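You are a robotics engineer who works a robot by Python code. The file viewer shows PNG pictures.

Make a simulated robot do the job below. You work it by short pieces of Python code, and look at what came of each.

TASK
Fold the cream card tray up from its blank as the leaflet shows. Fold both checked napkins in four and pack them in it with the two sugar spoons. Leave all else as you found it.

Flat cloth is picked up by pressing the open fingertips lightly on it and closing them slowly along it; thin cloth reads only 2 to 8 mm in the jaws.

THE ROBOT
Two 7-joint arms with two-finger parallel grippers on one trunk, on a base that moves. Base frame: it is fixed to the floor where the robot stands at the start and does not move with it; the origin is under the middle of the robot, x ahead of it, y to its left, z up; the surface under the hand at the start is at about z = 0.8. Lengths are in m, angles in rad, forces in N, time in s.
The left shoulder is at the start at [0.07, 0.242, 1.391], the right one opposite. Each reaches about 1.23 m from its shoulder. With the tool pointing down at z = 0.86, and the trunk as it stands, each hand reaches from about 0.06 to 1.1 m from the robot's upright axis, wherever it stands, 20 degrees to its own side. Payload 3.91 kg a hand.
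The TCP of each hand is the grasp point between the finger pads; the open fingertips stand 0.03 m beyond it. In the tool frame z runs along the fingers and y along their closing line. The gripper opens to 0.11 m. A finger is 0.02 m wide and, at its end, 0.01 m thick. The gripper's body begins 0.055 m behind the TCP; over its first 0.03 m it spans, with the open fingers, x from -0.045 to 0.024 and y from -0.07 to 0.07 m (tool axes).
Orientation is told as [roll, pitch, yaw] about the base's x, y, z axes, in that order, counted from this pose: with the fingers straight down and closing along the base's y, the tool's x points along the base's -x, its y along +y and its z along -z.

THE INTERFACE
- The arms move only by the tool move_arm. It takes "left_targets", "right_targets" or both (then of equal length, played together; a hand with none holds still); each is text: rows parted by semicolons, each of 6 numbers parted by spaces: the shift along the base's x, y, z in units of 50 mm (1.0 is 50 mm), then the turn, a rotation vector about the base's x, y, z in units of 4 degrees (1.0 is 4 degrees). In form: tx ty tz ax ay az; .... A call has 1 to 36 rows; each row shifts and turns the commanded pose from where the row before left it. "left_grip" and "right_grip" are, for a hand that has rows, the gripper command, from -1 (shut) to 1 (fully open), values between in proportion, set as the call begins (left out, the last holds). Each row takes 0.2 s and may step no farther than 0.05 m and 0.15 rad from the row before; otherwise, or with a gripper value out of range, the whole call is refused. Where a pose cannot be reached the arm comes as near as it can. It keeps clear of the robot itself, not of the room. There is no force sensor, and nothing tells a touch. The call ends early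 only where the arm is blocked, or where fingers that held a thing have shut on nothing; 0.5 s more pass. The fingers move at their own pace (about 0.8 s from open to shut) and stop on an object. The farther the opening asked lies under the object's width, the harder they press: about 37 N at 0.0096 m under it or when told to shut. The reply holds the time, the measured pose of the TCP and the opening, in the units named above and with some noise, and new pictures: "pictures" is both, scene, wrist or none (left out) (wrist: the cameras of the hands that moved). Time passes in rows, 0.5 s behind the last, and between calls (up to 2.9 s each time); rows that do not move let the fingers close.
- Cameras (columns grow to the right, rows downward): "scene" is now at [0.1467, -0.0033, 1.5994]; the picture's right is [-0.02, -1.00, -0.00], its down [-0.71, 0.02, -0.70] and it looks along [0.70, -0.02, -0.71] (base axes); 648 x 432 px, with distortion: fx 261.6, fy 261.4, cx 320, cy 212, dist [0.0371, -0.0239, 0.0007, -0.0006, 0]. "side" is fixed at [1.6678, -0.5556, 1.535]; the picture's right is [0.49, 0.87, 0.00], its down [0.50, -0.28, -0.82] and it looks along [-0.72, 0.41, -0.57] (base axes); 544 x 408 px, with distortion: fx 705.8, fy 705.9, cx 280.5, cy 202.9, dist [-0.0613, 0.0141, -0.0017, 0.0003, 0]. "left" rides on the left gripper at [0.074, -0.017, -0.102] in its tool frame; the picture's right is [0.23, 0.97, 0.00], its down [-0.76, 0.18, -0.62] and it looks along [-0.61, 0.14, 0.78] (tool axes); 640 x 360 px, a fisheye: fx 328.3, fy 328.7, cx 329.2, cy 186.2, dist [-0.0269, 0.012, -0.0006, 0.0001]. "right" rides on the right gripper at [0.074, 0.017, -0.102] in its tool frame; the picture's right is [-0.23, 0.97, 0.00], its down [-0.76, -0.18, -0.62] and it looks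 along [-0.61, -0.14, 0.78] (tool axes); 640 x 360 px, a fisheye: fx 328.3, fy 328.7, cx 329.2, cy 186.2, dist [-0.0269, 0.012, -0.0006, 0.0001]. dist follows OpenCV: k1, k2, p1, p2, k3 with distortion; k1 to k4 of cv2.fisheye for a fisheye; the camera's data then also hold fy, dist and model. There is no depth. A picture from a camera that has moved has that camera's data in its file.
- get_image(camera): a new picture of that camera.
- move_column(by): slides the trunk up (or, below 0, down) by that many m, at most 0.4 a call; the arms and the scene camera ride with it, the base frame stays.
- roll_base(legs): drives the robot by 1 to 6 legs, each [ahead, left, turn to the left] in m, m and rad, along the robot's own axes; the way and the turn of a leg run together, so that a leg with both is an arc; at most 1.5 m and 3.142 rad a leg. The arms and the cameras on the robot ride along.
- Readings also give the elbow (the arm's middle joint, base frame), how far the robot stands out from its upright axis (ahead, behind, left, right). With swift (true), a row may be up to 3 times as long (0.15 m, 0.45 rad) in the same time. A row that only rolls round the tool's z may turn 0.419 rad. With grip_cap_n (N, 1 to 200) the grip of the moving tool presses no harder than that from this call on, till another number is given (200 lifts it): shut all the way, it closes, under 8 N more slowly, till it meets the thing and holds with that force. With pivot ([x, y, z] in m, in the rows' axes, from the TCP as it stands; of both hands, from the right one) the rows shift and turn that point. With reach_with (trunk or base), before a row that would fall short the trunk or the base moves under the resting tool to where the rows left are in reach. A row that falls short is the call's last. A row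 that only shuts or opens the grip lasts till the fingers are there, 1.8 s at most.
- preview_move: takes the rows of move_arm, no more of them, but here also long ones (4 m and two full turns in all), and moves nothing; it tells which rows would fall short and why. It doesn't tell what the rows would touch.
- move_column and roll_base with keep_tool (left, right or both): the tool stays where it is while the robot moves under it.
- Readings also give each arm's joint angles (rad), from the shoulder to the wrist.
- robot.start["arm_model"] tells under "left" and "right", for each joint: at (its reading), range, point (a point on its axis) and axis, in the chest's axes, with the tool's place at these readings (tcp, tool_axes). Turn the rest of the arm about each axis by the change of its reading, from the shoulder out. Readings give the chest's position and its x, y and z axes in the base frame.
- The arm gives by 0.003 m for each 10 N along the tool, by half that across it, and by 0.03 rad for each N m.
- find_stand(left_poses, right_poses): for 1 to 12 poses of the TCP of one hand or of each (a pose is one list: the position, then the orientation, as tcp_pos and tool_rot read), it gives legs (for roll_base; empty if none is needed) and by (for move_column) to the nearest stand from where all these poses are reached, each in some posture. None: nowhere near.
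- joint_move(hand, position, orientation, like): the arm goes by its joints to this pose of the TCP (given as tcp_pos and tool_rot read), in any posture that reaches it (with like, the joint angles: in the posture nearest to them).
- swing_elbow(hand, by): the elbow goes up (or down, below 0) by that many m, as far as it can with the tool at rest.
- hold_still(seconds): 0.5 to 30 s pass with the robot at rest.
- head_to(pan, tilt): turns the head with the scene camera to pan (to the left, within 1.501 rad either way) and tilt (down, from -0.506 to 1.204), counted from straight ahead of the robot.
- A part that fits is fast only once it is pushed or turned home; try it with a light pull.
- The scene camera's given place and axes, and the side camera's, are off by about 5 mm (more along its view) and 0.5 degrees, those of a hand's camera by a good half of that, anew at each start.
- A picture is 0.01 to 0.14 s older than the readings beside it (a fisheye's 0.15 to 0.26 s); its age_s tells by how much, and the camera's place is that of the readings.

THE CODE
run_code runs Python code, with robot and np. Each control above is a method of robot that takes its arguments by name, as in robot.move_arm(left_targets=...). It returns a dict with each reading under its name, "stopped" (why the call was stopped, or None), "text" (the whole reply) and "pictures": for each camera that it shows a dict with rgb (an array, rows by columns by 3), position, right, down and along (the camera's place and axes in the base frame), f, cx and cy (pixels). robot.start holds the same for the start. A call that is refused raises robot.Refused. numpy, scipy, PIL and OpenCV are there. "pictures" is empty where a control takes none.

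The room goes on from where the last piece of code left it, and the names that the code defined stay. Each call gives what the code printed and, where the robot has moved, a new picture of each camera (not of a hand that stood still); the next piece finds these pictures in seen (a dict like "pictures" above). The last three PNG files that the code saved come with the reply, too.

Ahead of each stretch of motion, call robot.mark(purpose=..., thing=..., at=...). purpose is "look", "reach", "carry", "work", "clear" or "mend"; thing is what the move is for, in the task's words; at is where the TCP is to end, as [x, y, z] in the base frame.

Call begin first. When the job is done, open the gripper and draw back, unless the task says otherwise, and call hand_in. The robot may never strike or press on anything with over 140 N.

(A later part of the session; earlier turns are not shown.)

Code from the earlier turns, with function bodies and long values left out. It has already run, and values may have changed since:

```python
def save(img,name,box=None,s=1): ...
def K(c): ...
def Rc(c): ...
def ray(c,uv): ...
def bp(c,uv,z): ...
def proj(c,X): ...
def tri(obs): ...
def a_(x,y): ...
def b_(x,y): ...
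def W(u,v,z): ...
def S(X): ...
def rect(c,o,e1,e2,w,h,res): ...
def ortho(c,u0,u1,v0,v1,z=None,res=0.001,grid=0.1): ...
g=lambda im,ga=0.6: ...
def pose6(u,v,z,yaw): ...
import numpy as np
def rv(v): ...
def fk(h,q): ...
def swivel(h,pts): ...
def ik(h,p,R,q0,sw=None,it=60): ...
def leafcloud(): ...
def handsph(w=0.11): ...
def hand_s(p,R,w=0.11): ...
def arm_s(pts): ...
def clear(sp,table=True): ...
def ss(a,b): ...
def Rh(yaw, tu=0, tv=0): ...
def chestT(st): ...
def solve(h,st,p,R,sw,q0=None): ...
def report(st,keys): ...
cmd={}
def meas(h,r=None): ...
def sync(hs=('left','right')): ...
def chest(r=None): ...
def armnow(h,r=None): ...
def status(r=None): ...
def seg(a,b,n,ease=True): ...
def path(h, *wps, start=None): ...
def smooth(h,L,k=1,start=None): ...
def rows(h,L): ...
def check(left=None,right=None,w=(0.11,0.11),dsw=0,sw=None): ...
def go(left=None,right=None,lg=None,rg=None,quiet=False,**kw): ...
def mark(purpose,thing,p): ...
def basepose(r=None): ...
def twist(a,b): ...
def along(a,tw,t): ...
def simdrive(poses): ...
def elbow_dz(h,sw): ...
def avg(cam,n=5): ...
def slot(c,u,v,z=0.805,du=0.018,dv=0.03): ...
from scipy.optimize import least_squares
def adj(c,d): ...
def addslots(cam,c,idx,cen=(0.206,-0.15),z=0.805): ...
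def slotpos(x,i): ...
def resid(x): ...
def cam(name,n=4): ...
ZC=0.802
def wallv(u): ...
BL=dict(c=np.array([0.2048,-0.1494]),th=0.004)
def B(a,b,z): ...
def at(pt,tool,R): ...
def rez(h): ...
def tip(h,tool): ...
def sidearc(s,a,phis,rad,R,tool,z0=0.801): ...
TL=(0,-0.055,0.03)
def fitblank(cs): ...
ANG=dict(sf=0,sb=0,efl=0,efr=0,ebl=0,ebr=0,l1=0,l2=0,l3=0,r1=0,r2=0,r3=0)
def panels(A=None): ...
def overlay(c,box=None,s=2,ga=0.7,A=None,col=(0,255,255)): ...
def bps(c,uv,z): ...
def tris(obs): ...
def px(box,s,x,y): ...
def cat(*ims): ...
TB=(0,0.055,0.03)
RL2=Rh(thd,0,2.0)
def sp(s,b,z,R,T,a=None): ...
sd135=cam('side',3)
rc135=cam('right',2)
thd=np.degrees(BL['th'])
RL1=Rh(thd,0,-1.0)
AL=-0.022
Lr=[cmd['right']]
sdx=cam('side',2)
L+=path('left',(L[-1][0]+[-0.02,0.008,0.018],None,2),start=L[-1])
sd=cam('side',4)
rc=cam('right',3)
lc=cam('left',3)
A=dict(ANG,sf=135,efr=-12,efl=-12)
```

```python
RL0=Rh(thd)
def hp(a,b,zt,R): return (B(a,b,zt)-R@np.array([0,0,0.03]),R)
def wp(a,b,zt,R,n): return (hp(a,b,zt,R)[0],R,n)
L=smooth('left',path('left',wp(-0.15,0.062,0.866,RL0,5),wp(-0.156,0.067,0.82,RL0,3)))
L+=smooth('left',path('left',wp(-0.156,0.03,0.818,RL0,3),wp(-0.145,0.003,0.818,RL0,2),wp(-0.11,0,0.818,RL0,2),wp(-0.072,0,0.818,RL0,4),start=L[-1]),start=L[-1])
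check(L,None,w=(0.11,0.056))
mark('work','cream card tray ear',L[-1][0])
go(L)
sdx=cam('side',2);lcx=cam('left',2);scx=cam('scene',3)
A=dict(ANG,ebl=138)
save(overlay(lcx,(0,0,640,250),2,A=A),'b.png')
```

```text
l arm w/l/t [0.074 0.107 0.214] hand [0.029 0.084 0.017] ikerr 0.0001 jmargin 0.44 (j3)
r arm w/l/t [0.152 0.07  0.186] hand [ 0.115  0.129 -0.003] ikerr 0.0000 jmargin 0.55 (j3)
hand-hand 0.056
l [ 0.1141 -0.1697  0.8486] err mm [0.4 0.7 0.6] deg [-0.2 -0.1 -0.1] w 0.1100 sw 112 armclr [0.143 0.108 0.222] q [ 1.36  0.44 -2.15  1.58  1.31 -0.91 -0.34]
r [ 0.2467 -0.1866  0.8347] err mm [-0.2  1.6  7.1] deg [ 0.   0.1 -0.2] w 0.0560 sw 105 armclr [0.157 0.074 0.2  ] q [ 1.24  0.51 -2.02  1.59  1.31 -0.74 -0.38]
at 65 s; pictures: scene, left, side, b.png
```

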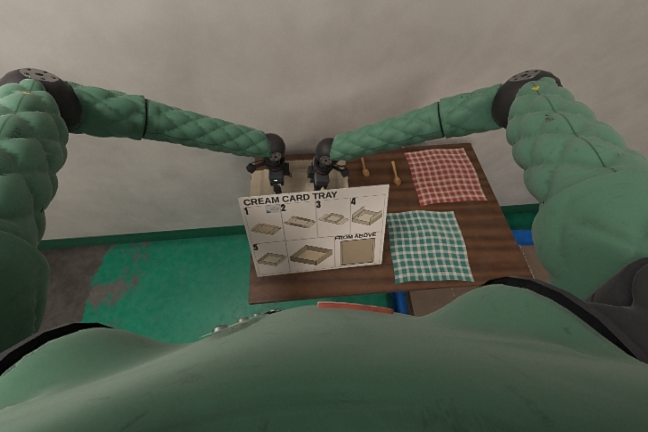

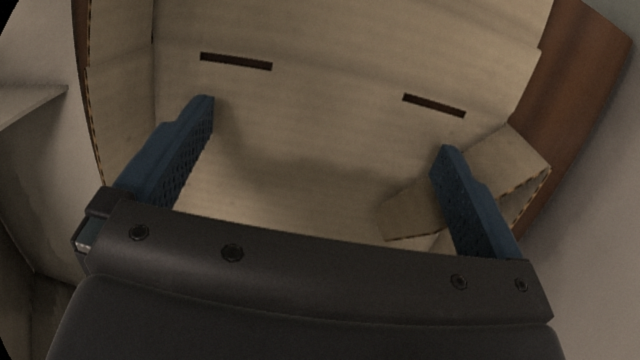

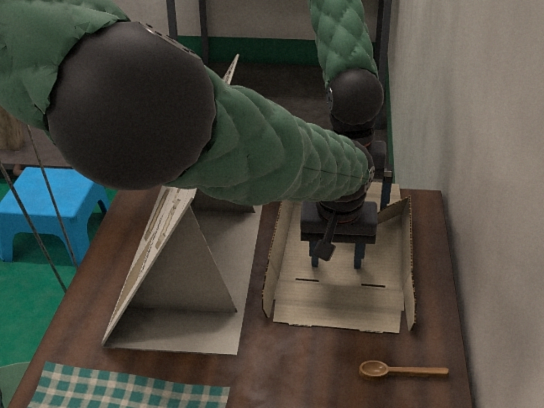

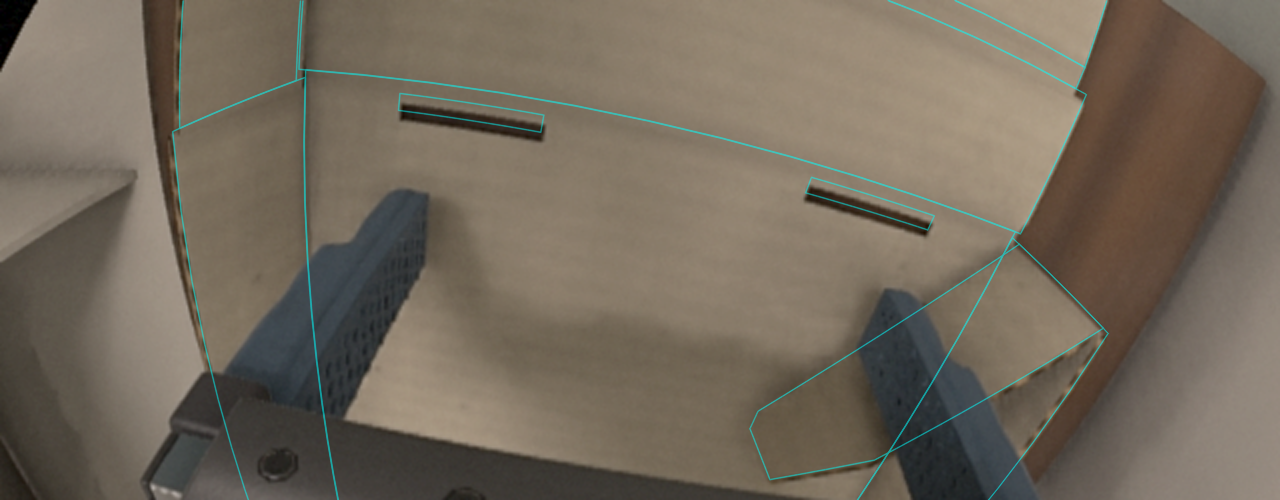

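```python
L=smooth('left',path('left',wp(-0.125,0,0.822,RL0,3),wp(-0.152,-0.012,0.84,RL0,2),wp(-0.158,-0.03,0.862,RL0,2),wp(-0.158,-0.067,0.86,RL0,2),wp(-0.158,-0.068,0.82,RL0,3)))
check(L,None,w=(0.11,0.056))
mark('reach','cream card tray ear',L[-1][0])
go(L)
sd=cam('side',3);lc=cam('left',3)
ANG['ebl']=76
save(cat(overlay(lc,(0,0,640,250),1.6),overlay(sd,(340,170,440,250),4)),'b.png')
```

```text
l arm w/l/t [0.137 0.07  0.216] hand [0.098 0.079 0.018] ikerr 0.0000 jmargin 0.41 (j3)
r arm w/l/t [0.152 0.07  0.186] hand [ 0.115  0.129 -0.003] ikerr 0.0000 jmargin 0.55 (j3)
hand-hand 0.074
l [ 0.0247 -0.2336  0.8501] err mm [ 0.6 -0.   0.1] deg [-0.2 -0.2 -0.2] w 0.1100 sw 112 armclr [0.208 0.065 0.222] q [ 1.33  0.64 -2.14  1.76  1.17 -0.92 -0.31]
r [ 0.2466 -0.1865  0.8347] err mm [-0.3  1.6  7.1] deg [-0.  -0.1 -0.2] w 0.0560 sw 105 armclr [0.158 0.073 0.199] q [ 1.24  0.51 -2.02  1.59  1.31 -0.74 -0.38]
at 68 s; pictures: scene, left, side, b.png
```

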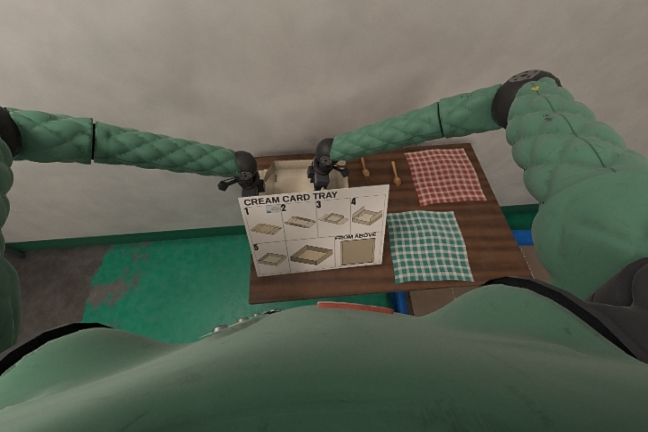

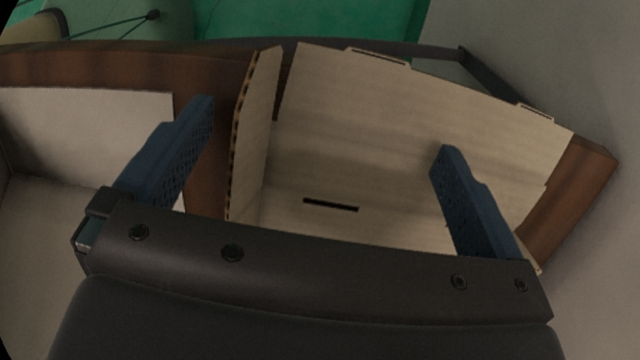

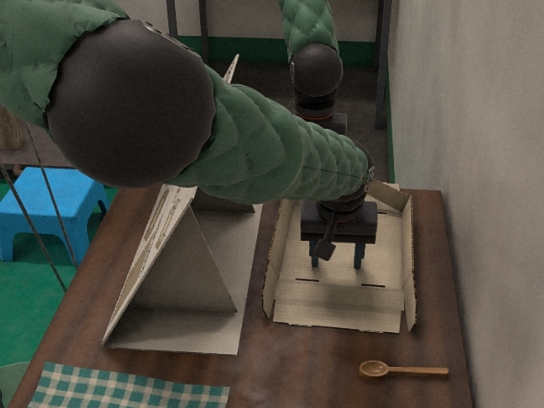

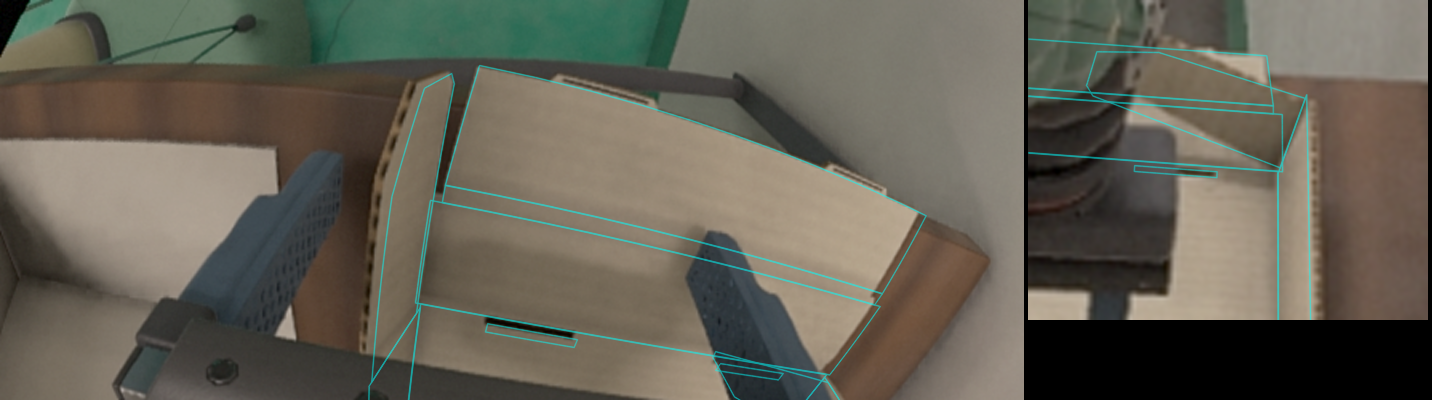

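```python
L=smooth('left',path('left',wp(-0.157,-0.03,0.818,RL0,3),wp(-0.15,-0.003,0.818,RL0,2),wp(-0.11,0,0.818,RL0,2),wp(-0.058,0,0.818,RL0,5)))
L+=[L[-1]]
check(L,None,w=(0.11,0.056))
mark('work','cream card tray ear',L[-1][0])
go(L)
lcx=cam('left',2)
A=dict(ANG,ebl=147,efl=147)
save(overlay(lcx,(0,0,640,250),1.6,A=A),'b.png')
```

```text
l arm w/l/t [0.137 0.08  0.215] hand [0.098 0.087 0.017] ikerr 0.0001 jmargin 0.43 (j3)
r arm w/l/t [0.152 0.07  0.186] hand [ 0.115  0.129 -0.003] ikerr 0.0000 jmargin 0.55 (j3)
hand-hand 0.042
l [ 0.1282 -0.1712  0.8486] err mm [0.5 0.1 0.6] deg [-0.2 -0.1 -0.2] w 0.1100 sw 108 armclr [0.144 0.103 0.221] q [ 1.31  0.45 -2.08  1.57  1.28 -0.96 -0.34]
r [ 0.2466 -0.1865  0.8347] err mm [-0.3  1.6  7.1] deg [ 0.   0.1 -0.2] w 0.0560 sw 105 armclr [0.157 0.074 0.199] q [ 1.24  0.51 -2.02  1.59  1.31 -0.74 -0.38]
at 71 s; pictures: scene, left, side, b.png
```

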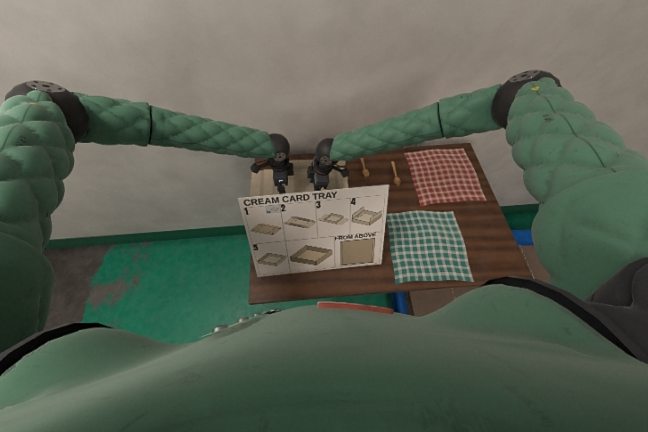

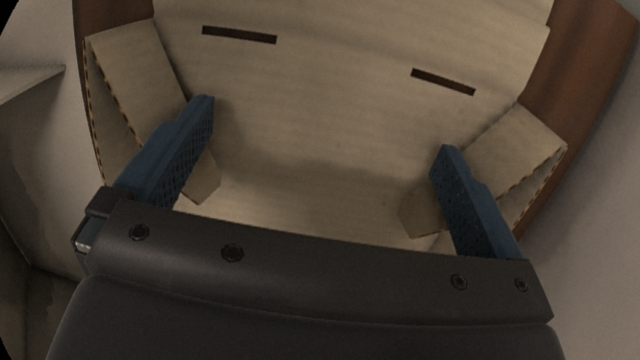

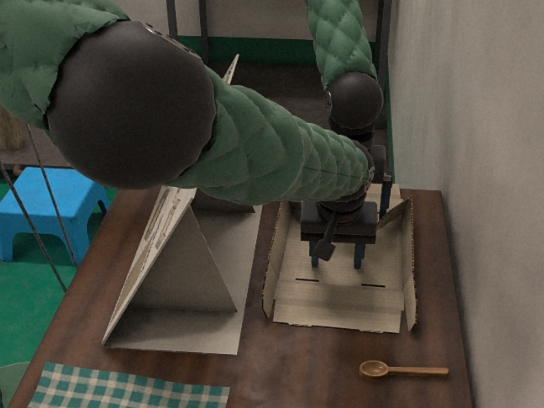

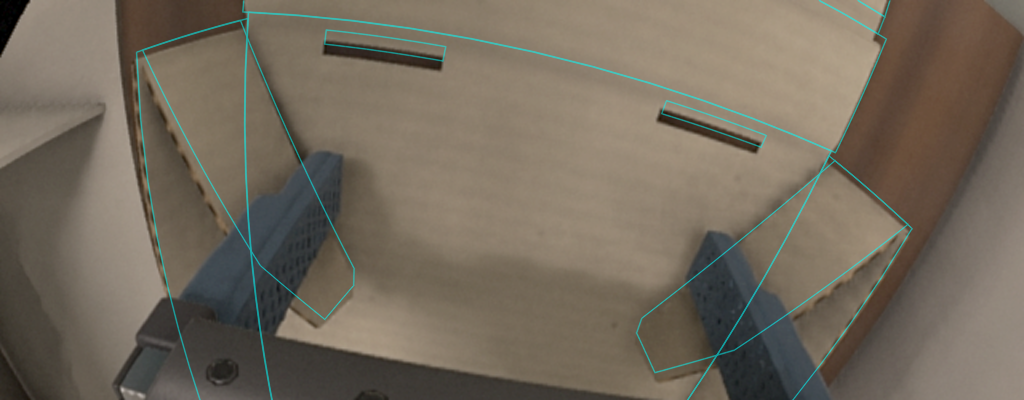

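```python
RHl=Rh(thd,-20);RR0=Rh(180+thd)
L=path('left',wp(-0.034,0,0.818,RL0,4))
mark('clear','cream card tray ear',L[-1][0])
go(L,lg=0.014,quiet=True)
plh=at(B(-0.074,0,ZC+0.0005-0.006),(0.01,0,0.03),RHl)
Ll=path('left',(plh+[0,0,0.014],RHl,5,True),(plh,RHl,3))
Lr=smooth('right',path('right',(cmd['right'][0]+[0.004,0,0.03],None,2),wp(0.10,0.03,0.868,Rh(180+thd,6),3),wp(0.15,0.062,0.866,RR0,3),wp(0.157,0.068,0.82,RR0,3)))
check(Ll,Lr,w=(0.07,0.11))
mark('reach','cream card tray ear',Lr[-1][0])
go(Ll,Lr,lg=0.07,rg=0.11)
sd=cam('side',3);lc=cam('left',3);rc=cam('right',3)
ANG.update(ebl=76,efl=76)
save(np.vstack([overlay(lc,(0,0,640,250),1.6),overlay(rc,(0,0,640,250),1.6)]),'b.png')
```

```text
l arm w/l/t [0.139 0.102 0.183] hand [ 0.101  0.11  -0.002] ikerr 0.0000 jmargin 0.49 (j3)
r arm w/l/t [0.084 0.077 0.201] hand [0.04  0.129 0.012] ikerr 0.0000 jmargin 0.55 (j3)
hand-hand 0.029
l [ 0.1111 -0.1704  0.8343] err mm [0.2 0.4 6.2] deg [-0.7 -0.1 -0.3] w 0.0704 sw 105 armclr [0.147 0.103 0.194] q [ 1.21  0.58 -1.98  1.56  1.44 -0.68 -0.63]
r [ 0.3449 -0.1152  0.8499] err mm [-1.2  0.  -0.1] deg [0.2 0.3 0. ] w 0.1098 sw 111 armclr [0.09  0.132 0.222] q [ 1.33  0.52 -2.08  1.48  1.37 -0.92 -0.44]
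at 75 s; pictures: scene, right, left, side, b.png
```

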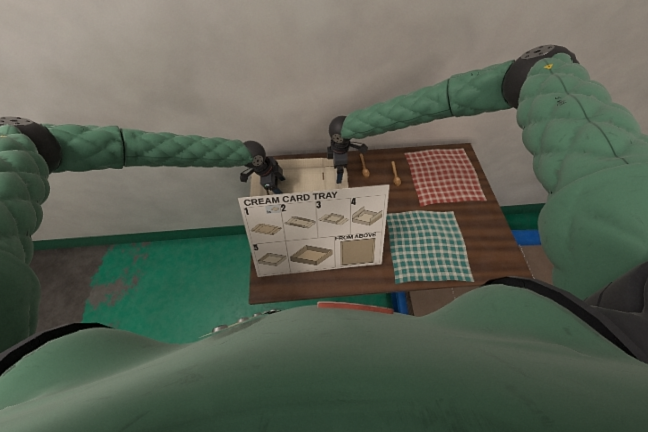

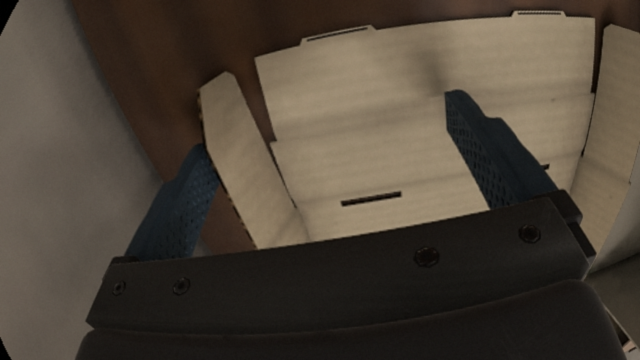

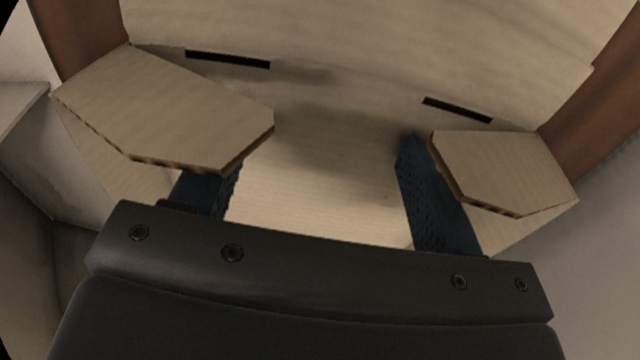

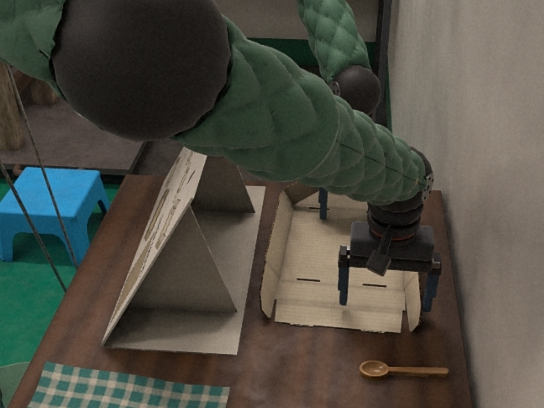

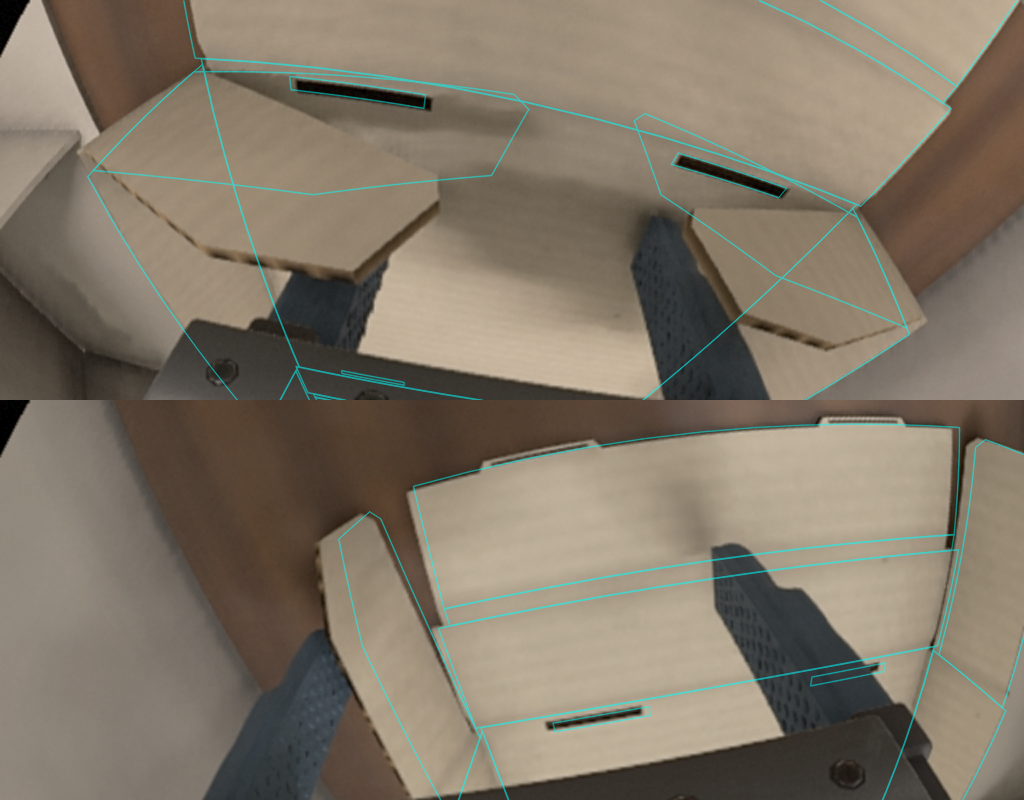

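```python
RHl2=Rh(thd,-12)
L=path('left',(cmd['left'][0]+[0.002,0,0.012],None,2),wp(-0.02,0,0.810,RHl2,5))
L+=[L[-1]]*2
check(L,None,w=(0.02,0.11))
mark('mend','cream card tray ear',L[-1][0])
go(L,lg=0.016)
sd=cam('side',3);lc=cam('left',3);rc=cam('right',3)
save(cat(overlay(lc,(0,0,640,250),1.4),overlay(sd,(250,160,450,350),2.5)),'b.png')
```

```text
l arm w/l/t [0.141 0.093 0.188] hand [0.101 0.119 0.004] ikerr 0.0001 jmargin 0.55 (j3)
r arm w/l/t [0.082 0.133 0.216] hand [0.04  0.148 0.019] ikerr 0.0000 jmargin 0.49 (j3)
hand-hand 0.115
l [ 0.1601 -0.1731  0.8395] err mm [0.7 0.2 0.2] deg [-0.1  0.1 -0. ] w 0.0156 sw 105 armclr [0.147 0.092 0.206] q [ 1.25  0.47 -2.02  1.57  1.32 -0.8  -0.41]
r [ 0.3458 -0.1149  0.8498] err mm [-0.4  0.4 -0.2] deg [0.2 0.3 0.1] w 0.1098 sw 111 armclr [0.089 0.133 0.223] q [ 1.33  0.52 -2.08  1.49  1.36 -0.92 -0.43]
at 77 s; pictures: scene, left, side, b.png
```

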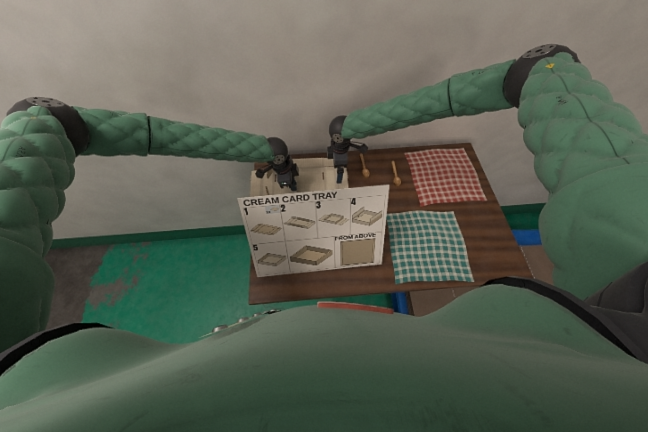

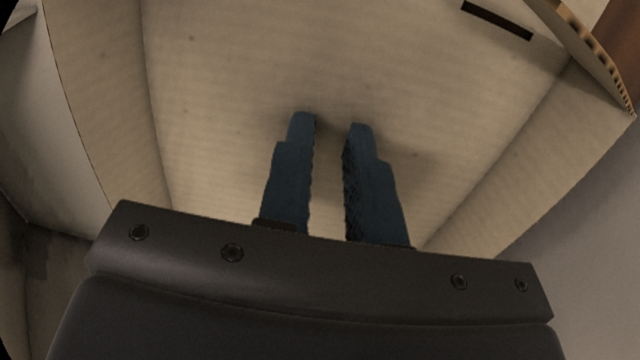

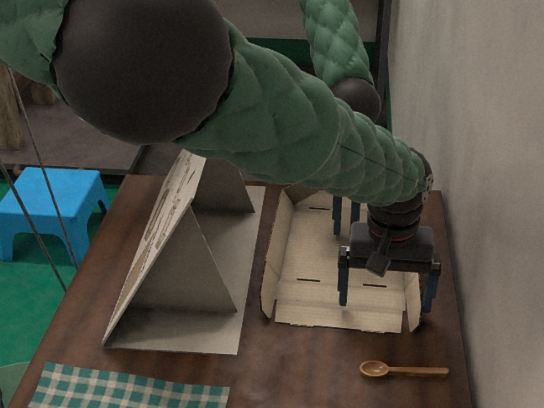

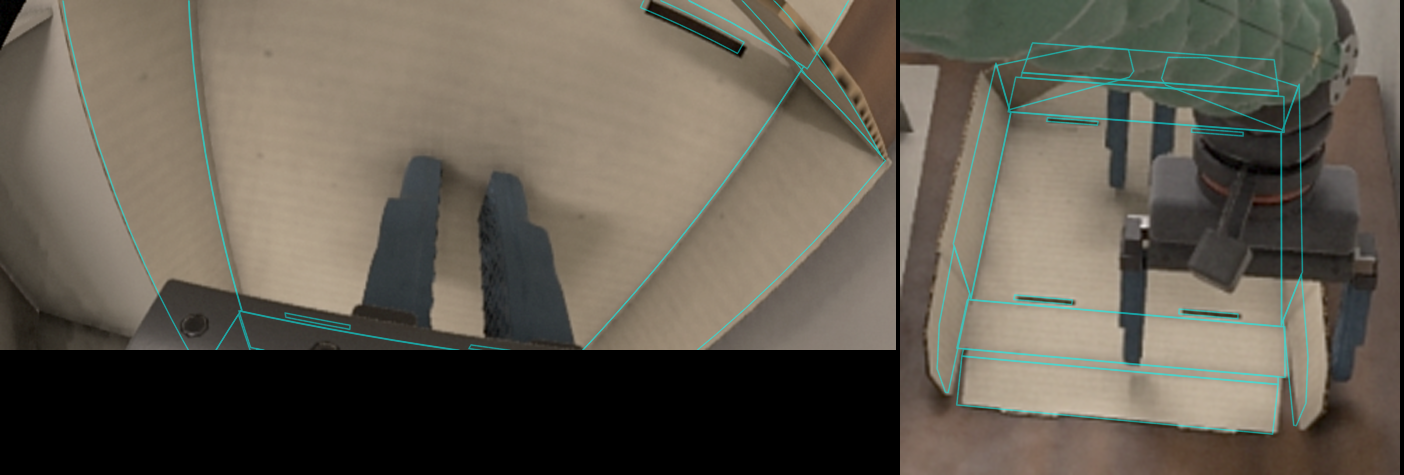

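```python
plh=at(B(-0.070,0,ZC+0.0005-0.006),(0.01,0,0.03),RHl)
Ll=path('left',(plh+[0,0,0.013],RHl,4,True),(plh,RHl,2))
Lr=[cmd['right']]*2+path('right',wp(0.097,0.066,0.822,RR0,4))
Lr+=smooth('right',path('right',wp(0.097,0.0415,0.822,RR0,3),wp(0.099,0.041,0.822,RR0,1),wp(0.145,0.037,0.82,RR0,3),wp(0.150,0.015,0.818,RR0,2),wp(0.14,0.002,0.818,RR0,1),wp(0.11,0,0.818,RR0,2),wp(0.070,0,0.818,RR0,3),start=Lr[-1]),start=Lr[-1])
Lr+=smooth('right',path('right',wp(0.125,0,0.822,RR0,3),wp(0.155,-0.01,0.84,RR0,2),wp(0.16,-0.03,0.868,RR0,2),wp(0.158,-0.069,0.864,RR0,2),start=Lr[-1]),start=Lr[-1])
check(Ll,Lr,w=(0.07,0.11));print(len(Lr))
mark('work','cream card tray ear',Lr[-1][0])
go(Ll,Lr,lg=0.07)
sd=cam('side',3);lc=cam('left',3);rc=cam('right',3)
ANG.update(ebr=70,sf=67,sb=76)
save(np.vstack([overlay(lc,(0,0,640,250),1.6),overlay(rc,(0,0,640,250),1.6)]),'b.png');save(overlay(sd,(250,160,450,350),3),'a.png')
```

```text
l arm w/l/t [0.141 0.095 0.182] hand [ 0.102  0.111 -0.002] ikerr 0.0000 jmargin 0.55 (j3)
r arm w/l/t [0.081 0.062 0.215] hand [0.04  0.035 0.017] ikerr 0.0001 jmargin 0.41 (j3)
hand-hand 0.069
30
l [ 0.1156 -0.171   0.8342] err mm [0.8 0.1 6.1] deg [-0.8 -0.3 -0.3] w 0.0700 sw 104 armclr [0.147 0.101 0.194] q [ 1.21  0.58 -1.97  1.56  1.45 -0.68 -0.63]
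r [ 0.3394 -0.2522  0.8941] err mm [-0.1 -0.   0.1] deg [0.2 0.1 0. ] w 0.1098 sw 110 armclr [0.219 0.056 0.265] q [ 1.38  0.63 -2.14  1.86  1.16 -0.98 -0.13]
at 84 s; pictures: scene, right, left, side, b.png, a.png
```

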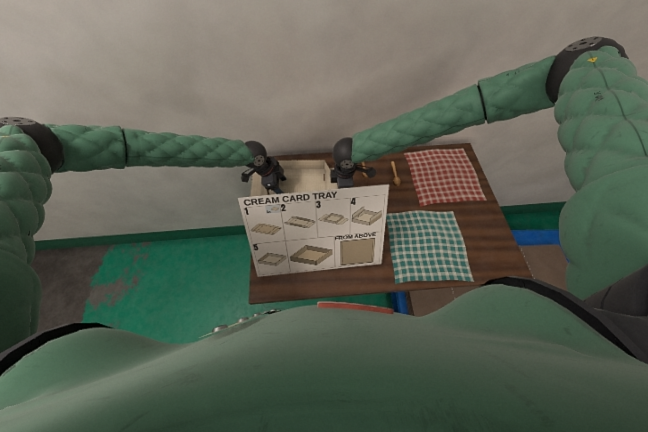

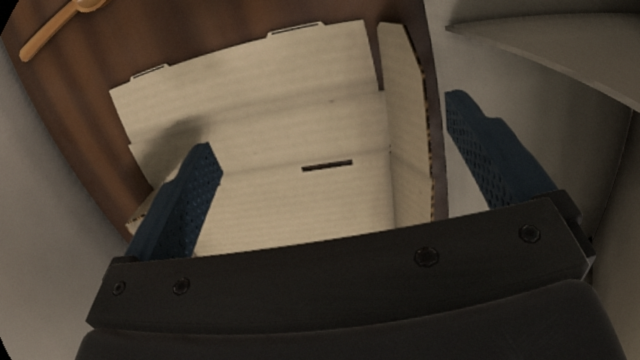

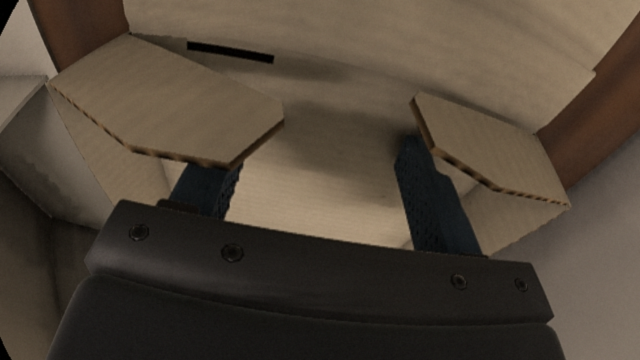

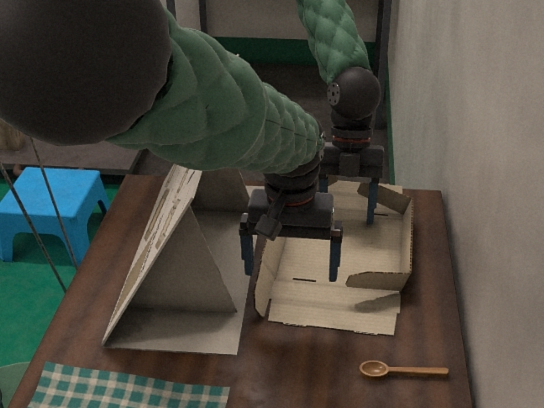

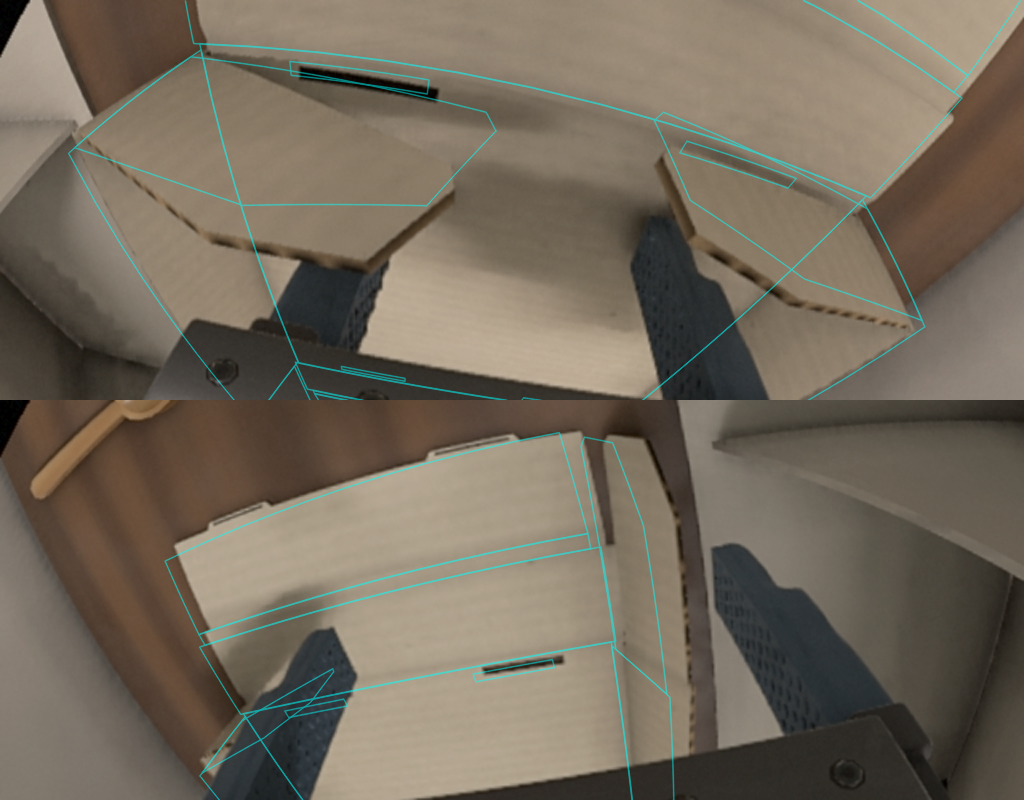

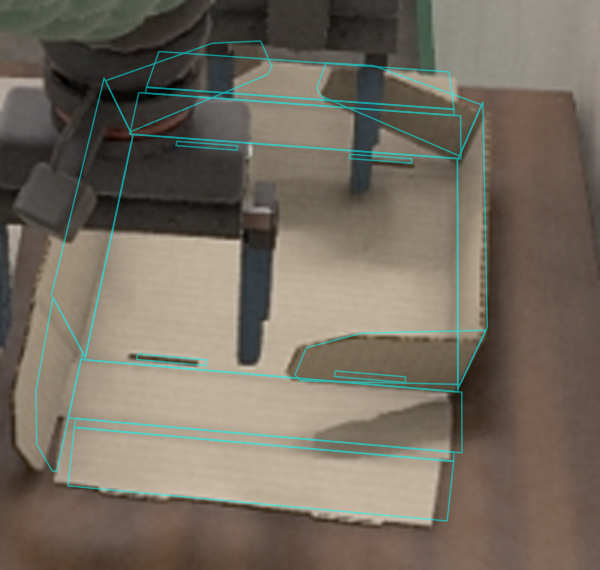

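```python
BL['c']=np.array([0.188,-0.175]);BL['th']=-0.095
fitblank([(lc,[1]),(rc,[3]),(sd,[3])])
def fitpts(obs,keys,pose=True):
    # obs: (cam, panel, vertex, uv)
    def f(x):
        if pose: BL['c']=x[:2];BL['th']=x[2]
        for k,v in zip(keys,x[3:]):ANG[k]=v*1000
        Pn=panels();r=[]
        for c,pn,i,uv in obs:r+=list(proj(c,W(*Pn[pn][i]))-uv)
        return np.array(r)
    x0=np.r_[BL['c'],BL['th'],[ANG[k]/1000 for k in keys]];s=least_squares(f,x0,diff_step=None,x_scale=0.001);f(s.x);print(BL,{k:round(ANG[k],1) for k in keys},np.round(s.fun,1))
L_=lambda x,y:px((0,0),1.6,x,y);R_=lambda x,y:px((0,0),1.6,x,y-400);S_=lambda x,y:px((250,160),3,x,y)
fitpts([(sd,'r3',3,S_(55,482)),(sd,'r3',2,S_(432,524)),(rc,'r3',2,R_(176,546)),(rc,'r3',3,R_(582,432)),(lc,'l1',2,L_(951,120)),(lc,'slot-1-1',1,L_(300,79)),
 (lc,'efl',3,L_(368,268)),(lc,'efl',4,L_(209,238)),(lc,'efl',2,L_(453,193)),(lc,'ebl',3,L_(693,243)),(lc,'ebl',4,L_(792,303)),(lc,'ebl',2,L_(661,162)),(lc,'ebl',5,L_(912,326)),(lc,'efl',5,L_(78,136)),
 (sd,'ebr',3,S_(297,344)),(sd,'ebr',4,S_(352,333)),(sd,'ebr',2,S_(287,372)),(rc,'efr',3,R_(645,438)),(rc,'efr',4,R_(676,505))],['sf','sb','efl','ebl','ebr','efr'])
save(np.vstack([overlay(lc,(0,0,640,250),1.6),overlay(rc,(0,0,640,250),1.6)]),'b.png');save(overlay(sd,(250,160,450,350),3),'a.png')
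```

```text
1 [ 0.0888 -0.2179] [0.0077 0.037 ] True
3 [ 0.2803 -0.2358] [0.0075 0.036 ] True
3 [ 0.2793 -0.2352] [0.007 0.036] True
{'c': array([ 0.1889, -0.1759]), 'th': np.float64(-0.09199749032741926)} [-0.2  0.  -0.4  0.3  0.6 -0.3]
{'c': array([ 0.1892, -0.1759]), 'th': np.float64(-0.0862660519094798)} {'sf': np.float64(59.6), 'sb': np.float64(74.2), 'efl': np.float64(76.6), 'ebl': np.float64(77.5), 'ebr': np.float64(71.6), 'efr': np.float64(-1.3)} [-0.7  1.1 -0.3  1.6 -4.4 -1.4 -2.4 -3.5  1.5 -0.9 -1.7  0.9  0.8  1.6 -4.6  0.7  4.3 -0.9 -0.7 -0.6  3.9  3.2 -3.1 -1.8 -1.   3.8 -3.7  2.2 -0.2
  0.3  0.4  0.2 -0.9 -0.2  1.1 -1.8  0.3  7.4]
at 84 s; pictures: b.png, a.png
```

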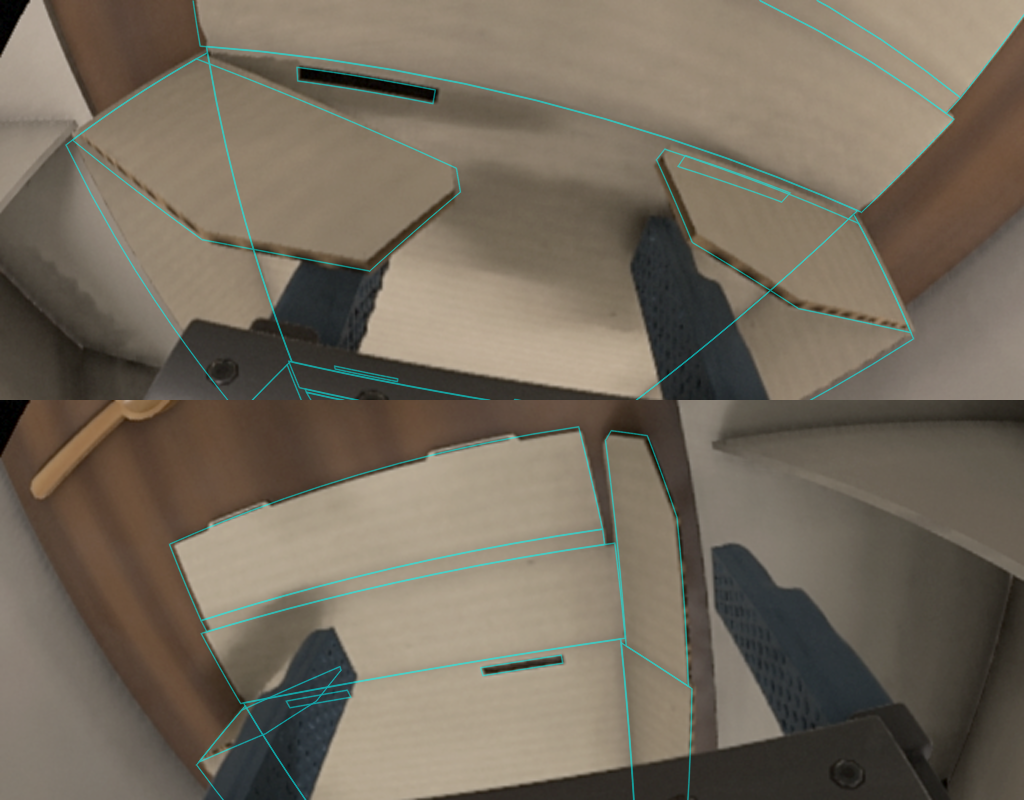

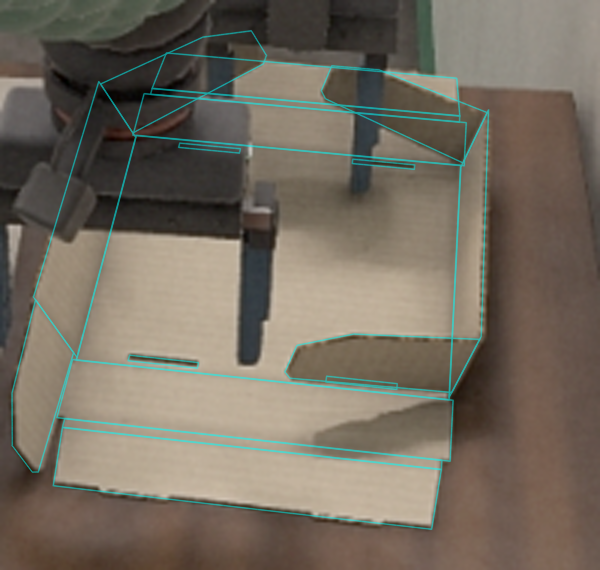

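```python
thd=np.degrees(BL['th']);RR0=Rh(180+thd)
Lr=smooth('right',path('right',wp(0.10,-0.073,0.858,RR0,3),wp(0.085,-0.073,0.824,RR0,2)))
Lr+=path('right',wp(0.085,-0.042,0.824,RR0,4),wp(0.085,-0.0415,0.824,RR0,2),start=Lr[-1])
Lr+=smooth('right',path('right',wp(0.10,-0.062,0.822,RR0,2),wp(0.158,-0.064,0.82,RR0,3),wp(0.16,-0.03,0.818,RR0,2),wp(0.152,-0.003,0.818,RR0,2),wp(0.11,0,0.818,RR0,2),wp(0.056,0,0.818,RR0,4),start=Lr[-1]),start=Lr[-1])
Lr+=[Lr[-1]]
check(None,Lr,w=(0.07,0.11));print(len(Lr))
mark('work','cream card tray ear',Lr[-1][0])
go(None,Lr)
sd=cam('side',3);lc=cam('left',3);rc=cam('right',3)
ANG.update(sf=73);A=dict(ANG,ebr=148,efr=148)
save(np.vstack([overlay(lc,(0,0,640,250),1.6,A=A),overlay(rc,(0,0,640,250),1.6,A=A)]),'b.png')
```

```text
l arm w/l/t [0.143 0.101 0.182] hand [ 0.102  0.111 -0.002] ikerr 0.0000 jmargin 0.59 (j3)
r arm w/l/t [0.143 0.047 0.214] hand [0.107 0.032 0.017] ikerr 0.0001 jmargin 0.41 (j3)
hand-hand 0.059
27
l [ 0.1155 -0.1707  0.8342] err mm [0.6 0.3 6.1] deg [-0.7 -0.4 -0.1] w 0.0700 sw 104 armclr [0.147 0.101 0.194] q [ 1.21  0.58 -1.97  1.56  1.44 -0.68 -0.62]
r [ 0.2456 -0.1804  0.8472] err mm [ 0.6  0.3 -0.8] deg [0.  0.2 0. ] w 0.1096 sw 107 armclr [0.15  0.097 0.219] q [ 1.3   0.42 -2.08  1.58  1.26 -0.97 -0.17]
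at 90 s; pictures: scene, right, side, b.png
```

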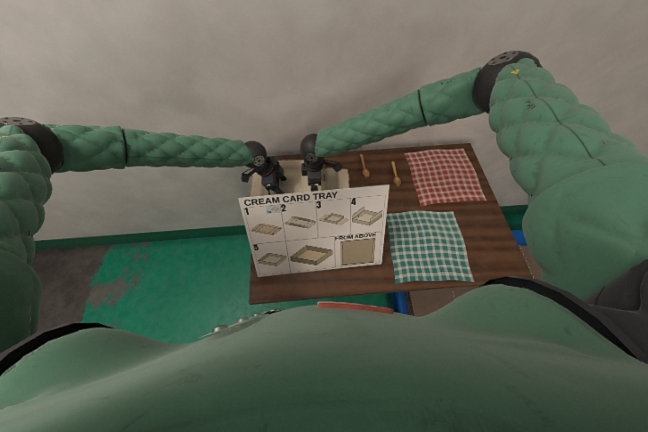

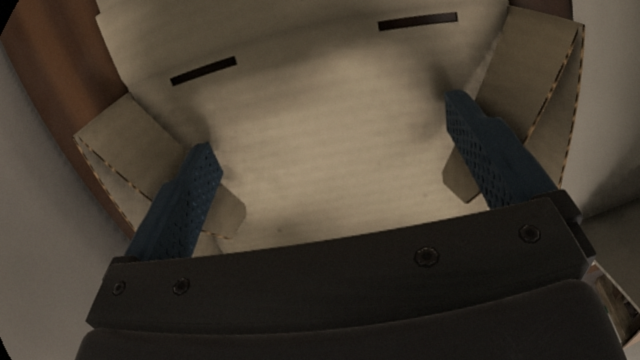

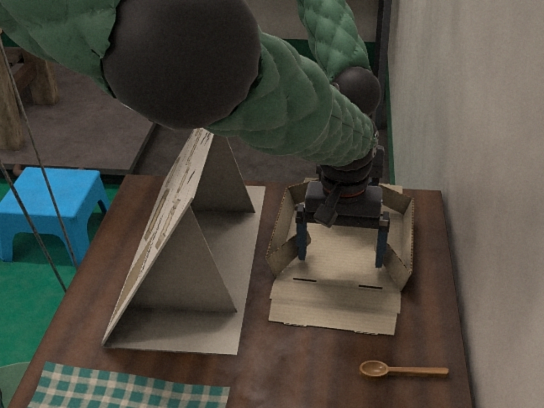

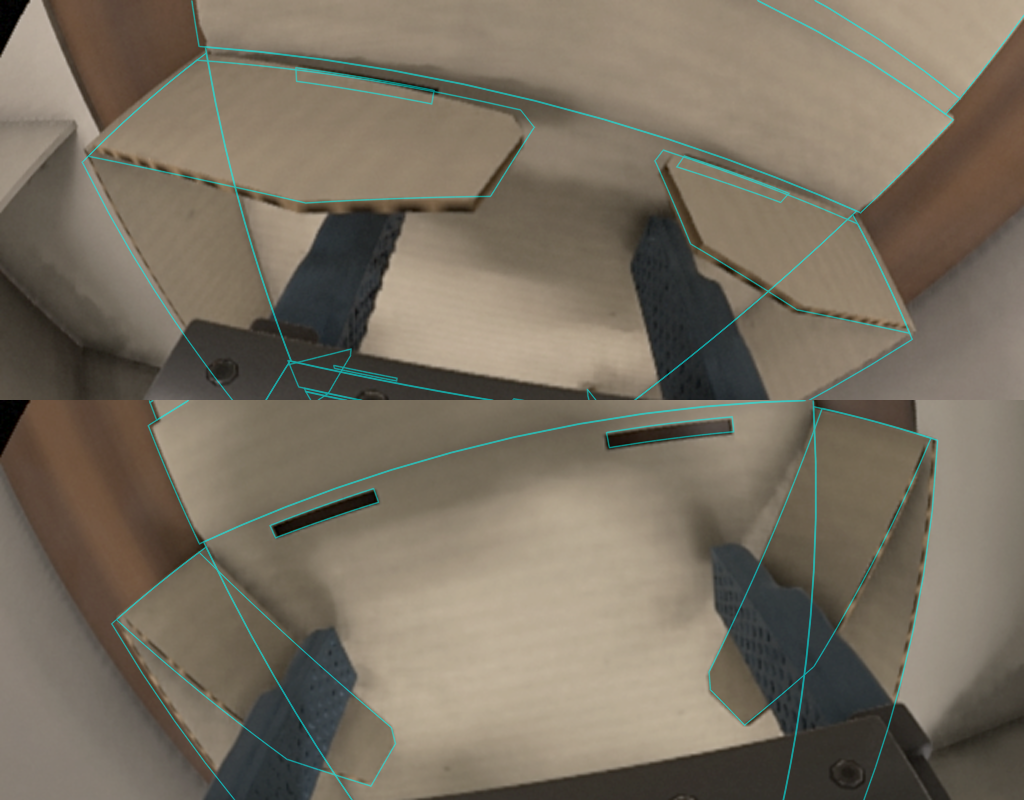

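```python
def Rb(yaw,tu=0,tv=0): return rv([0,0,BL['th']])@Rh(yaw,tu,tv)
fitblank([(rc,[2,3]),(sd,[2,3]),(lc,[])])
RE=Rb(90,2.5)
Lr=smooth('right',path('right',wp(0.125,0,0.82,RR0,4),wp(0.15,0,0.835,RR0,2),wp(0.15,0,0.872,RR0,2),wp(0.146,0,0.876,Rb(135),6),wp(0.146,0,0.868,RE,6),(at(B(0.2,0,0.806),TL,RE),RE,5,True)))
check(None,Lr,w=(0.07,0.11))
mark('reach','cream card tray end wall',Lr[-1][0])
go(None,Lr)
sd=cam('side',3);rc=cam('right',3)
ANG.update(ebr=78,efr=78,sf=71,sb=73)
save(cat(overlay(rc,(0,0,640,250),1.4),overlay(sd,(250,160,450,350),2.5)),'b.png')
save(g(ortho(rc,0.33,0.43,-0.26,-0.12,z=ZC,res=0.00025,grid=0.01),0.7),'a.png');print(B(0.194,0,0),tip('right',TL))
```

```text
2 [ 0.289  -0.1335] [0.0073 0.036 ] True
3 [ 0.2898 -0.2489] [0.0077 0.0398] False
2 [ 0.2883 -0.1329] [0.0067 0.0355] True
3 [ 0.2793 -0.2332] [0.007  0.0365] True
{'c': array([ 0.1883, -0.1745]), 'th': np.float64(-0.09313607707219593)} [-0.3  0.8  0.4  0.2 -0.1 -1.1]
l arm w/l/t [0.143 0.102 0.182] hand [ 0.102  0.111 -0.002] ikerr 0.0000 jmargin 0.59 (j3)
r arm w/l/t [0.145 0.079 0.204] hand [0.108 0.083 0.005] ikerr 0.0001 jmargin 0.50 (j3)
hand-hand 0.076
l [ 0.1156 -0.1707  0.8342] err mm [0.7 0.4 6.1] deg [-0.7 -0.3 -0.1] w 0.0700 sw 104 armclr [0.146 0.102 0.194] q [ 1.21  0.58 -1.97  1.56  1.44 -0.68 -0.62]
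r [ 0.3337 -0.1882  0.8375] err mm [-0.3 -0.  -0.9] deg [ 0.1 -0.3  0.1] w 0.1098 sw 102 armclr [0.161 0.068 0.208] q [ 1.2   0.61 -1.94  1.63  1.18 -0.99  1.28]
[ 0.3814 -0.1926  0.    ] [ 0.3873 -0.193   0.8054]
at 96 s; pictures: scene, right, side, b.png, a.png
```

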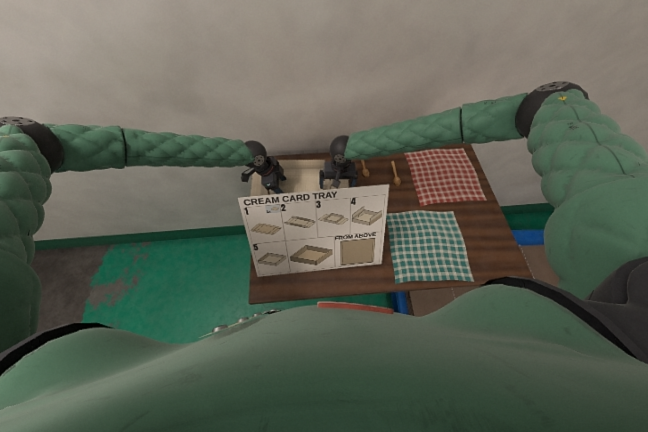

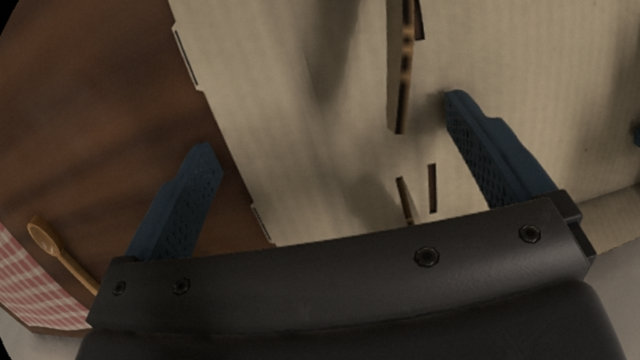

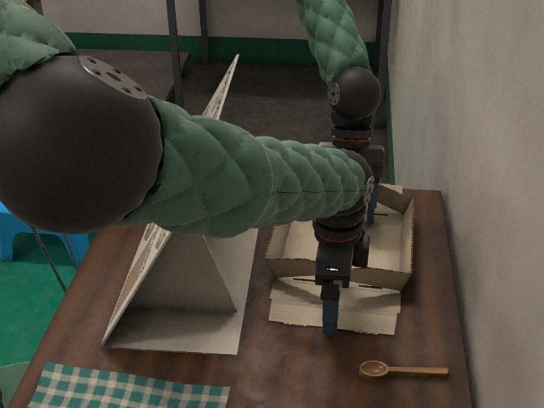

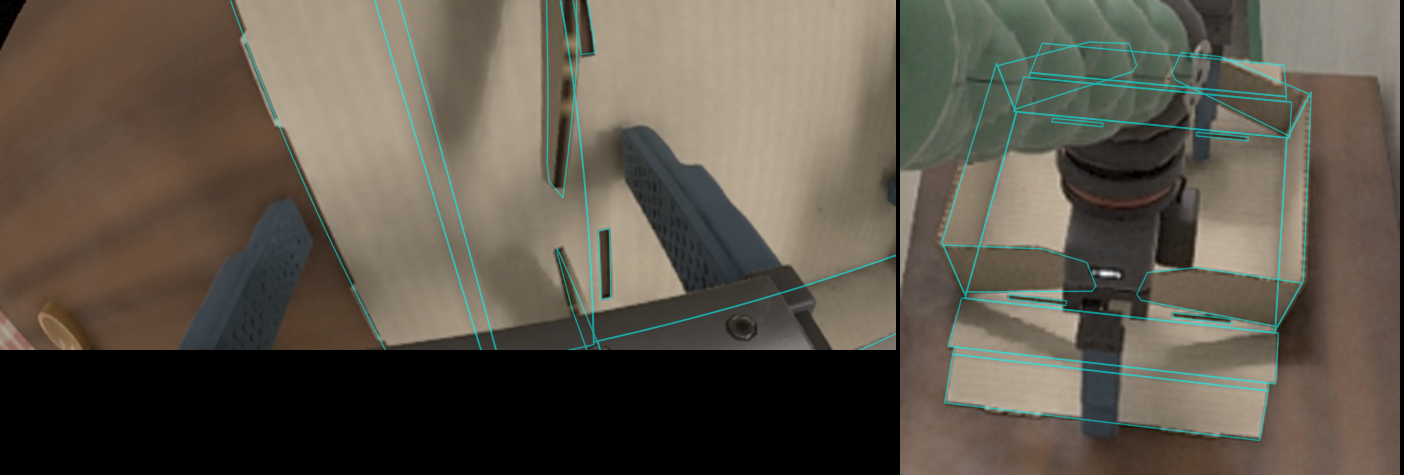

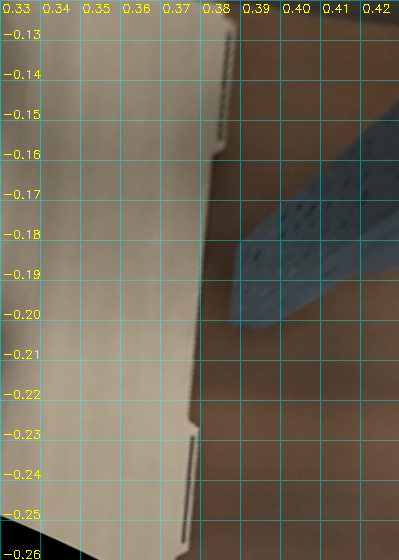

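```python
def ep(e,a,z,R,T,b=0): return (at(B(e*a,b,z),T,R),R)
Lr=path('right',(ep(1,0.197,0.8002,RE,TL)[0],RE,3),(ep(1,0.189,0.8,RE,TL)[0],RE,3))
mark('work','cream card tray end wall',Lr[-1][0])
go(None,Lr)
def toB(p): q=rv([0,0,-BL['th']])@(np.array(p)-np.r_[BL['c'],0]);return q
print(toB(tip('right',TL)))
```

```text
l [ 0.1156 -0.1707  0.8342] err mm [0.7 0.4 6.1] deg [-0.7 -0.1 -0.1] w 0.0700 sw 104 armclr [0.146 0.102 0.194] q [ 1.21  0.58 -1.97  1.56  1.44 -0.68 -0.62]
r [ 0.3273 -0.1873  0.8322] err mm [ 4.2 -0.2 -0.2] deg [ 0. -1.  0.] w 0.1100 sw 102 armclr [0.16  0.066 0.202] q [ 1.19  0.59 -1.94  1.62  1.17 -1.    1.29]
[0.1938 0.0003 0.8008]
at 98 s; pictures: scene, right, side
```

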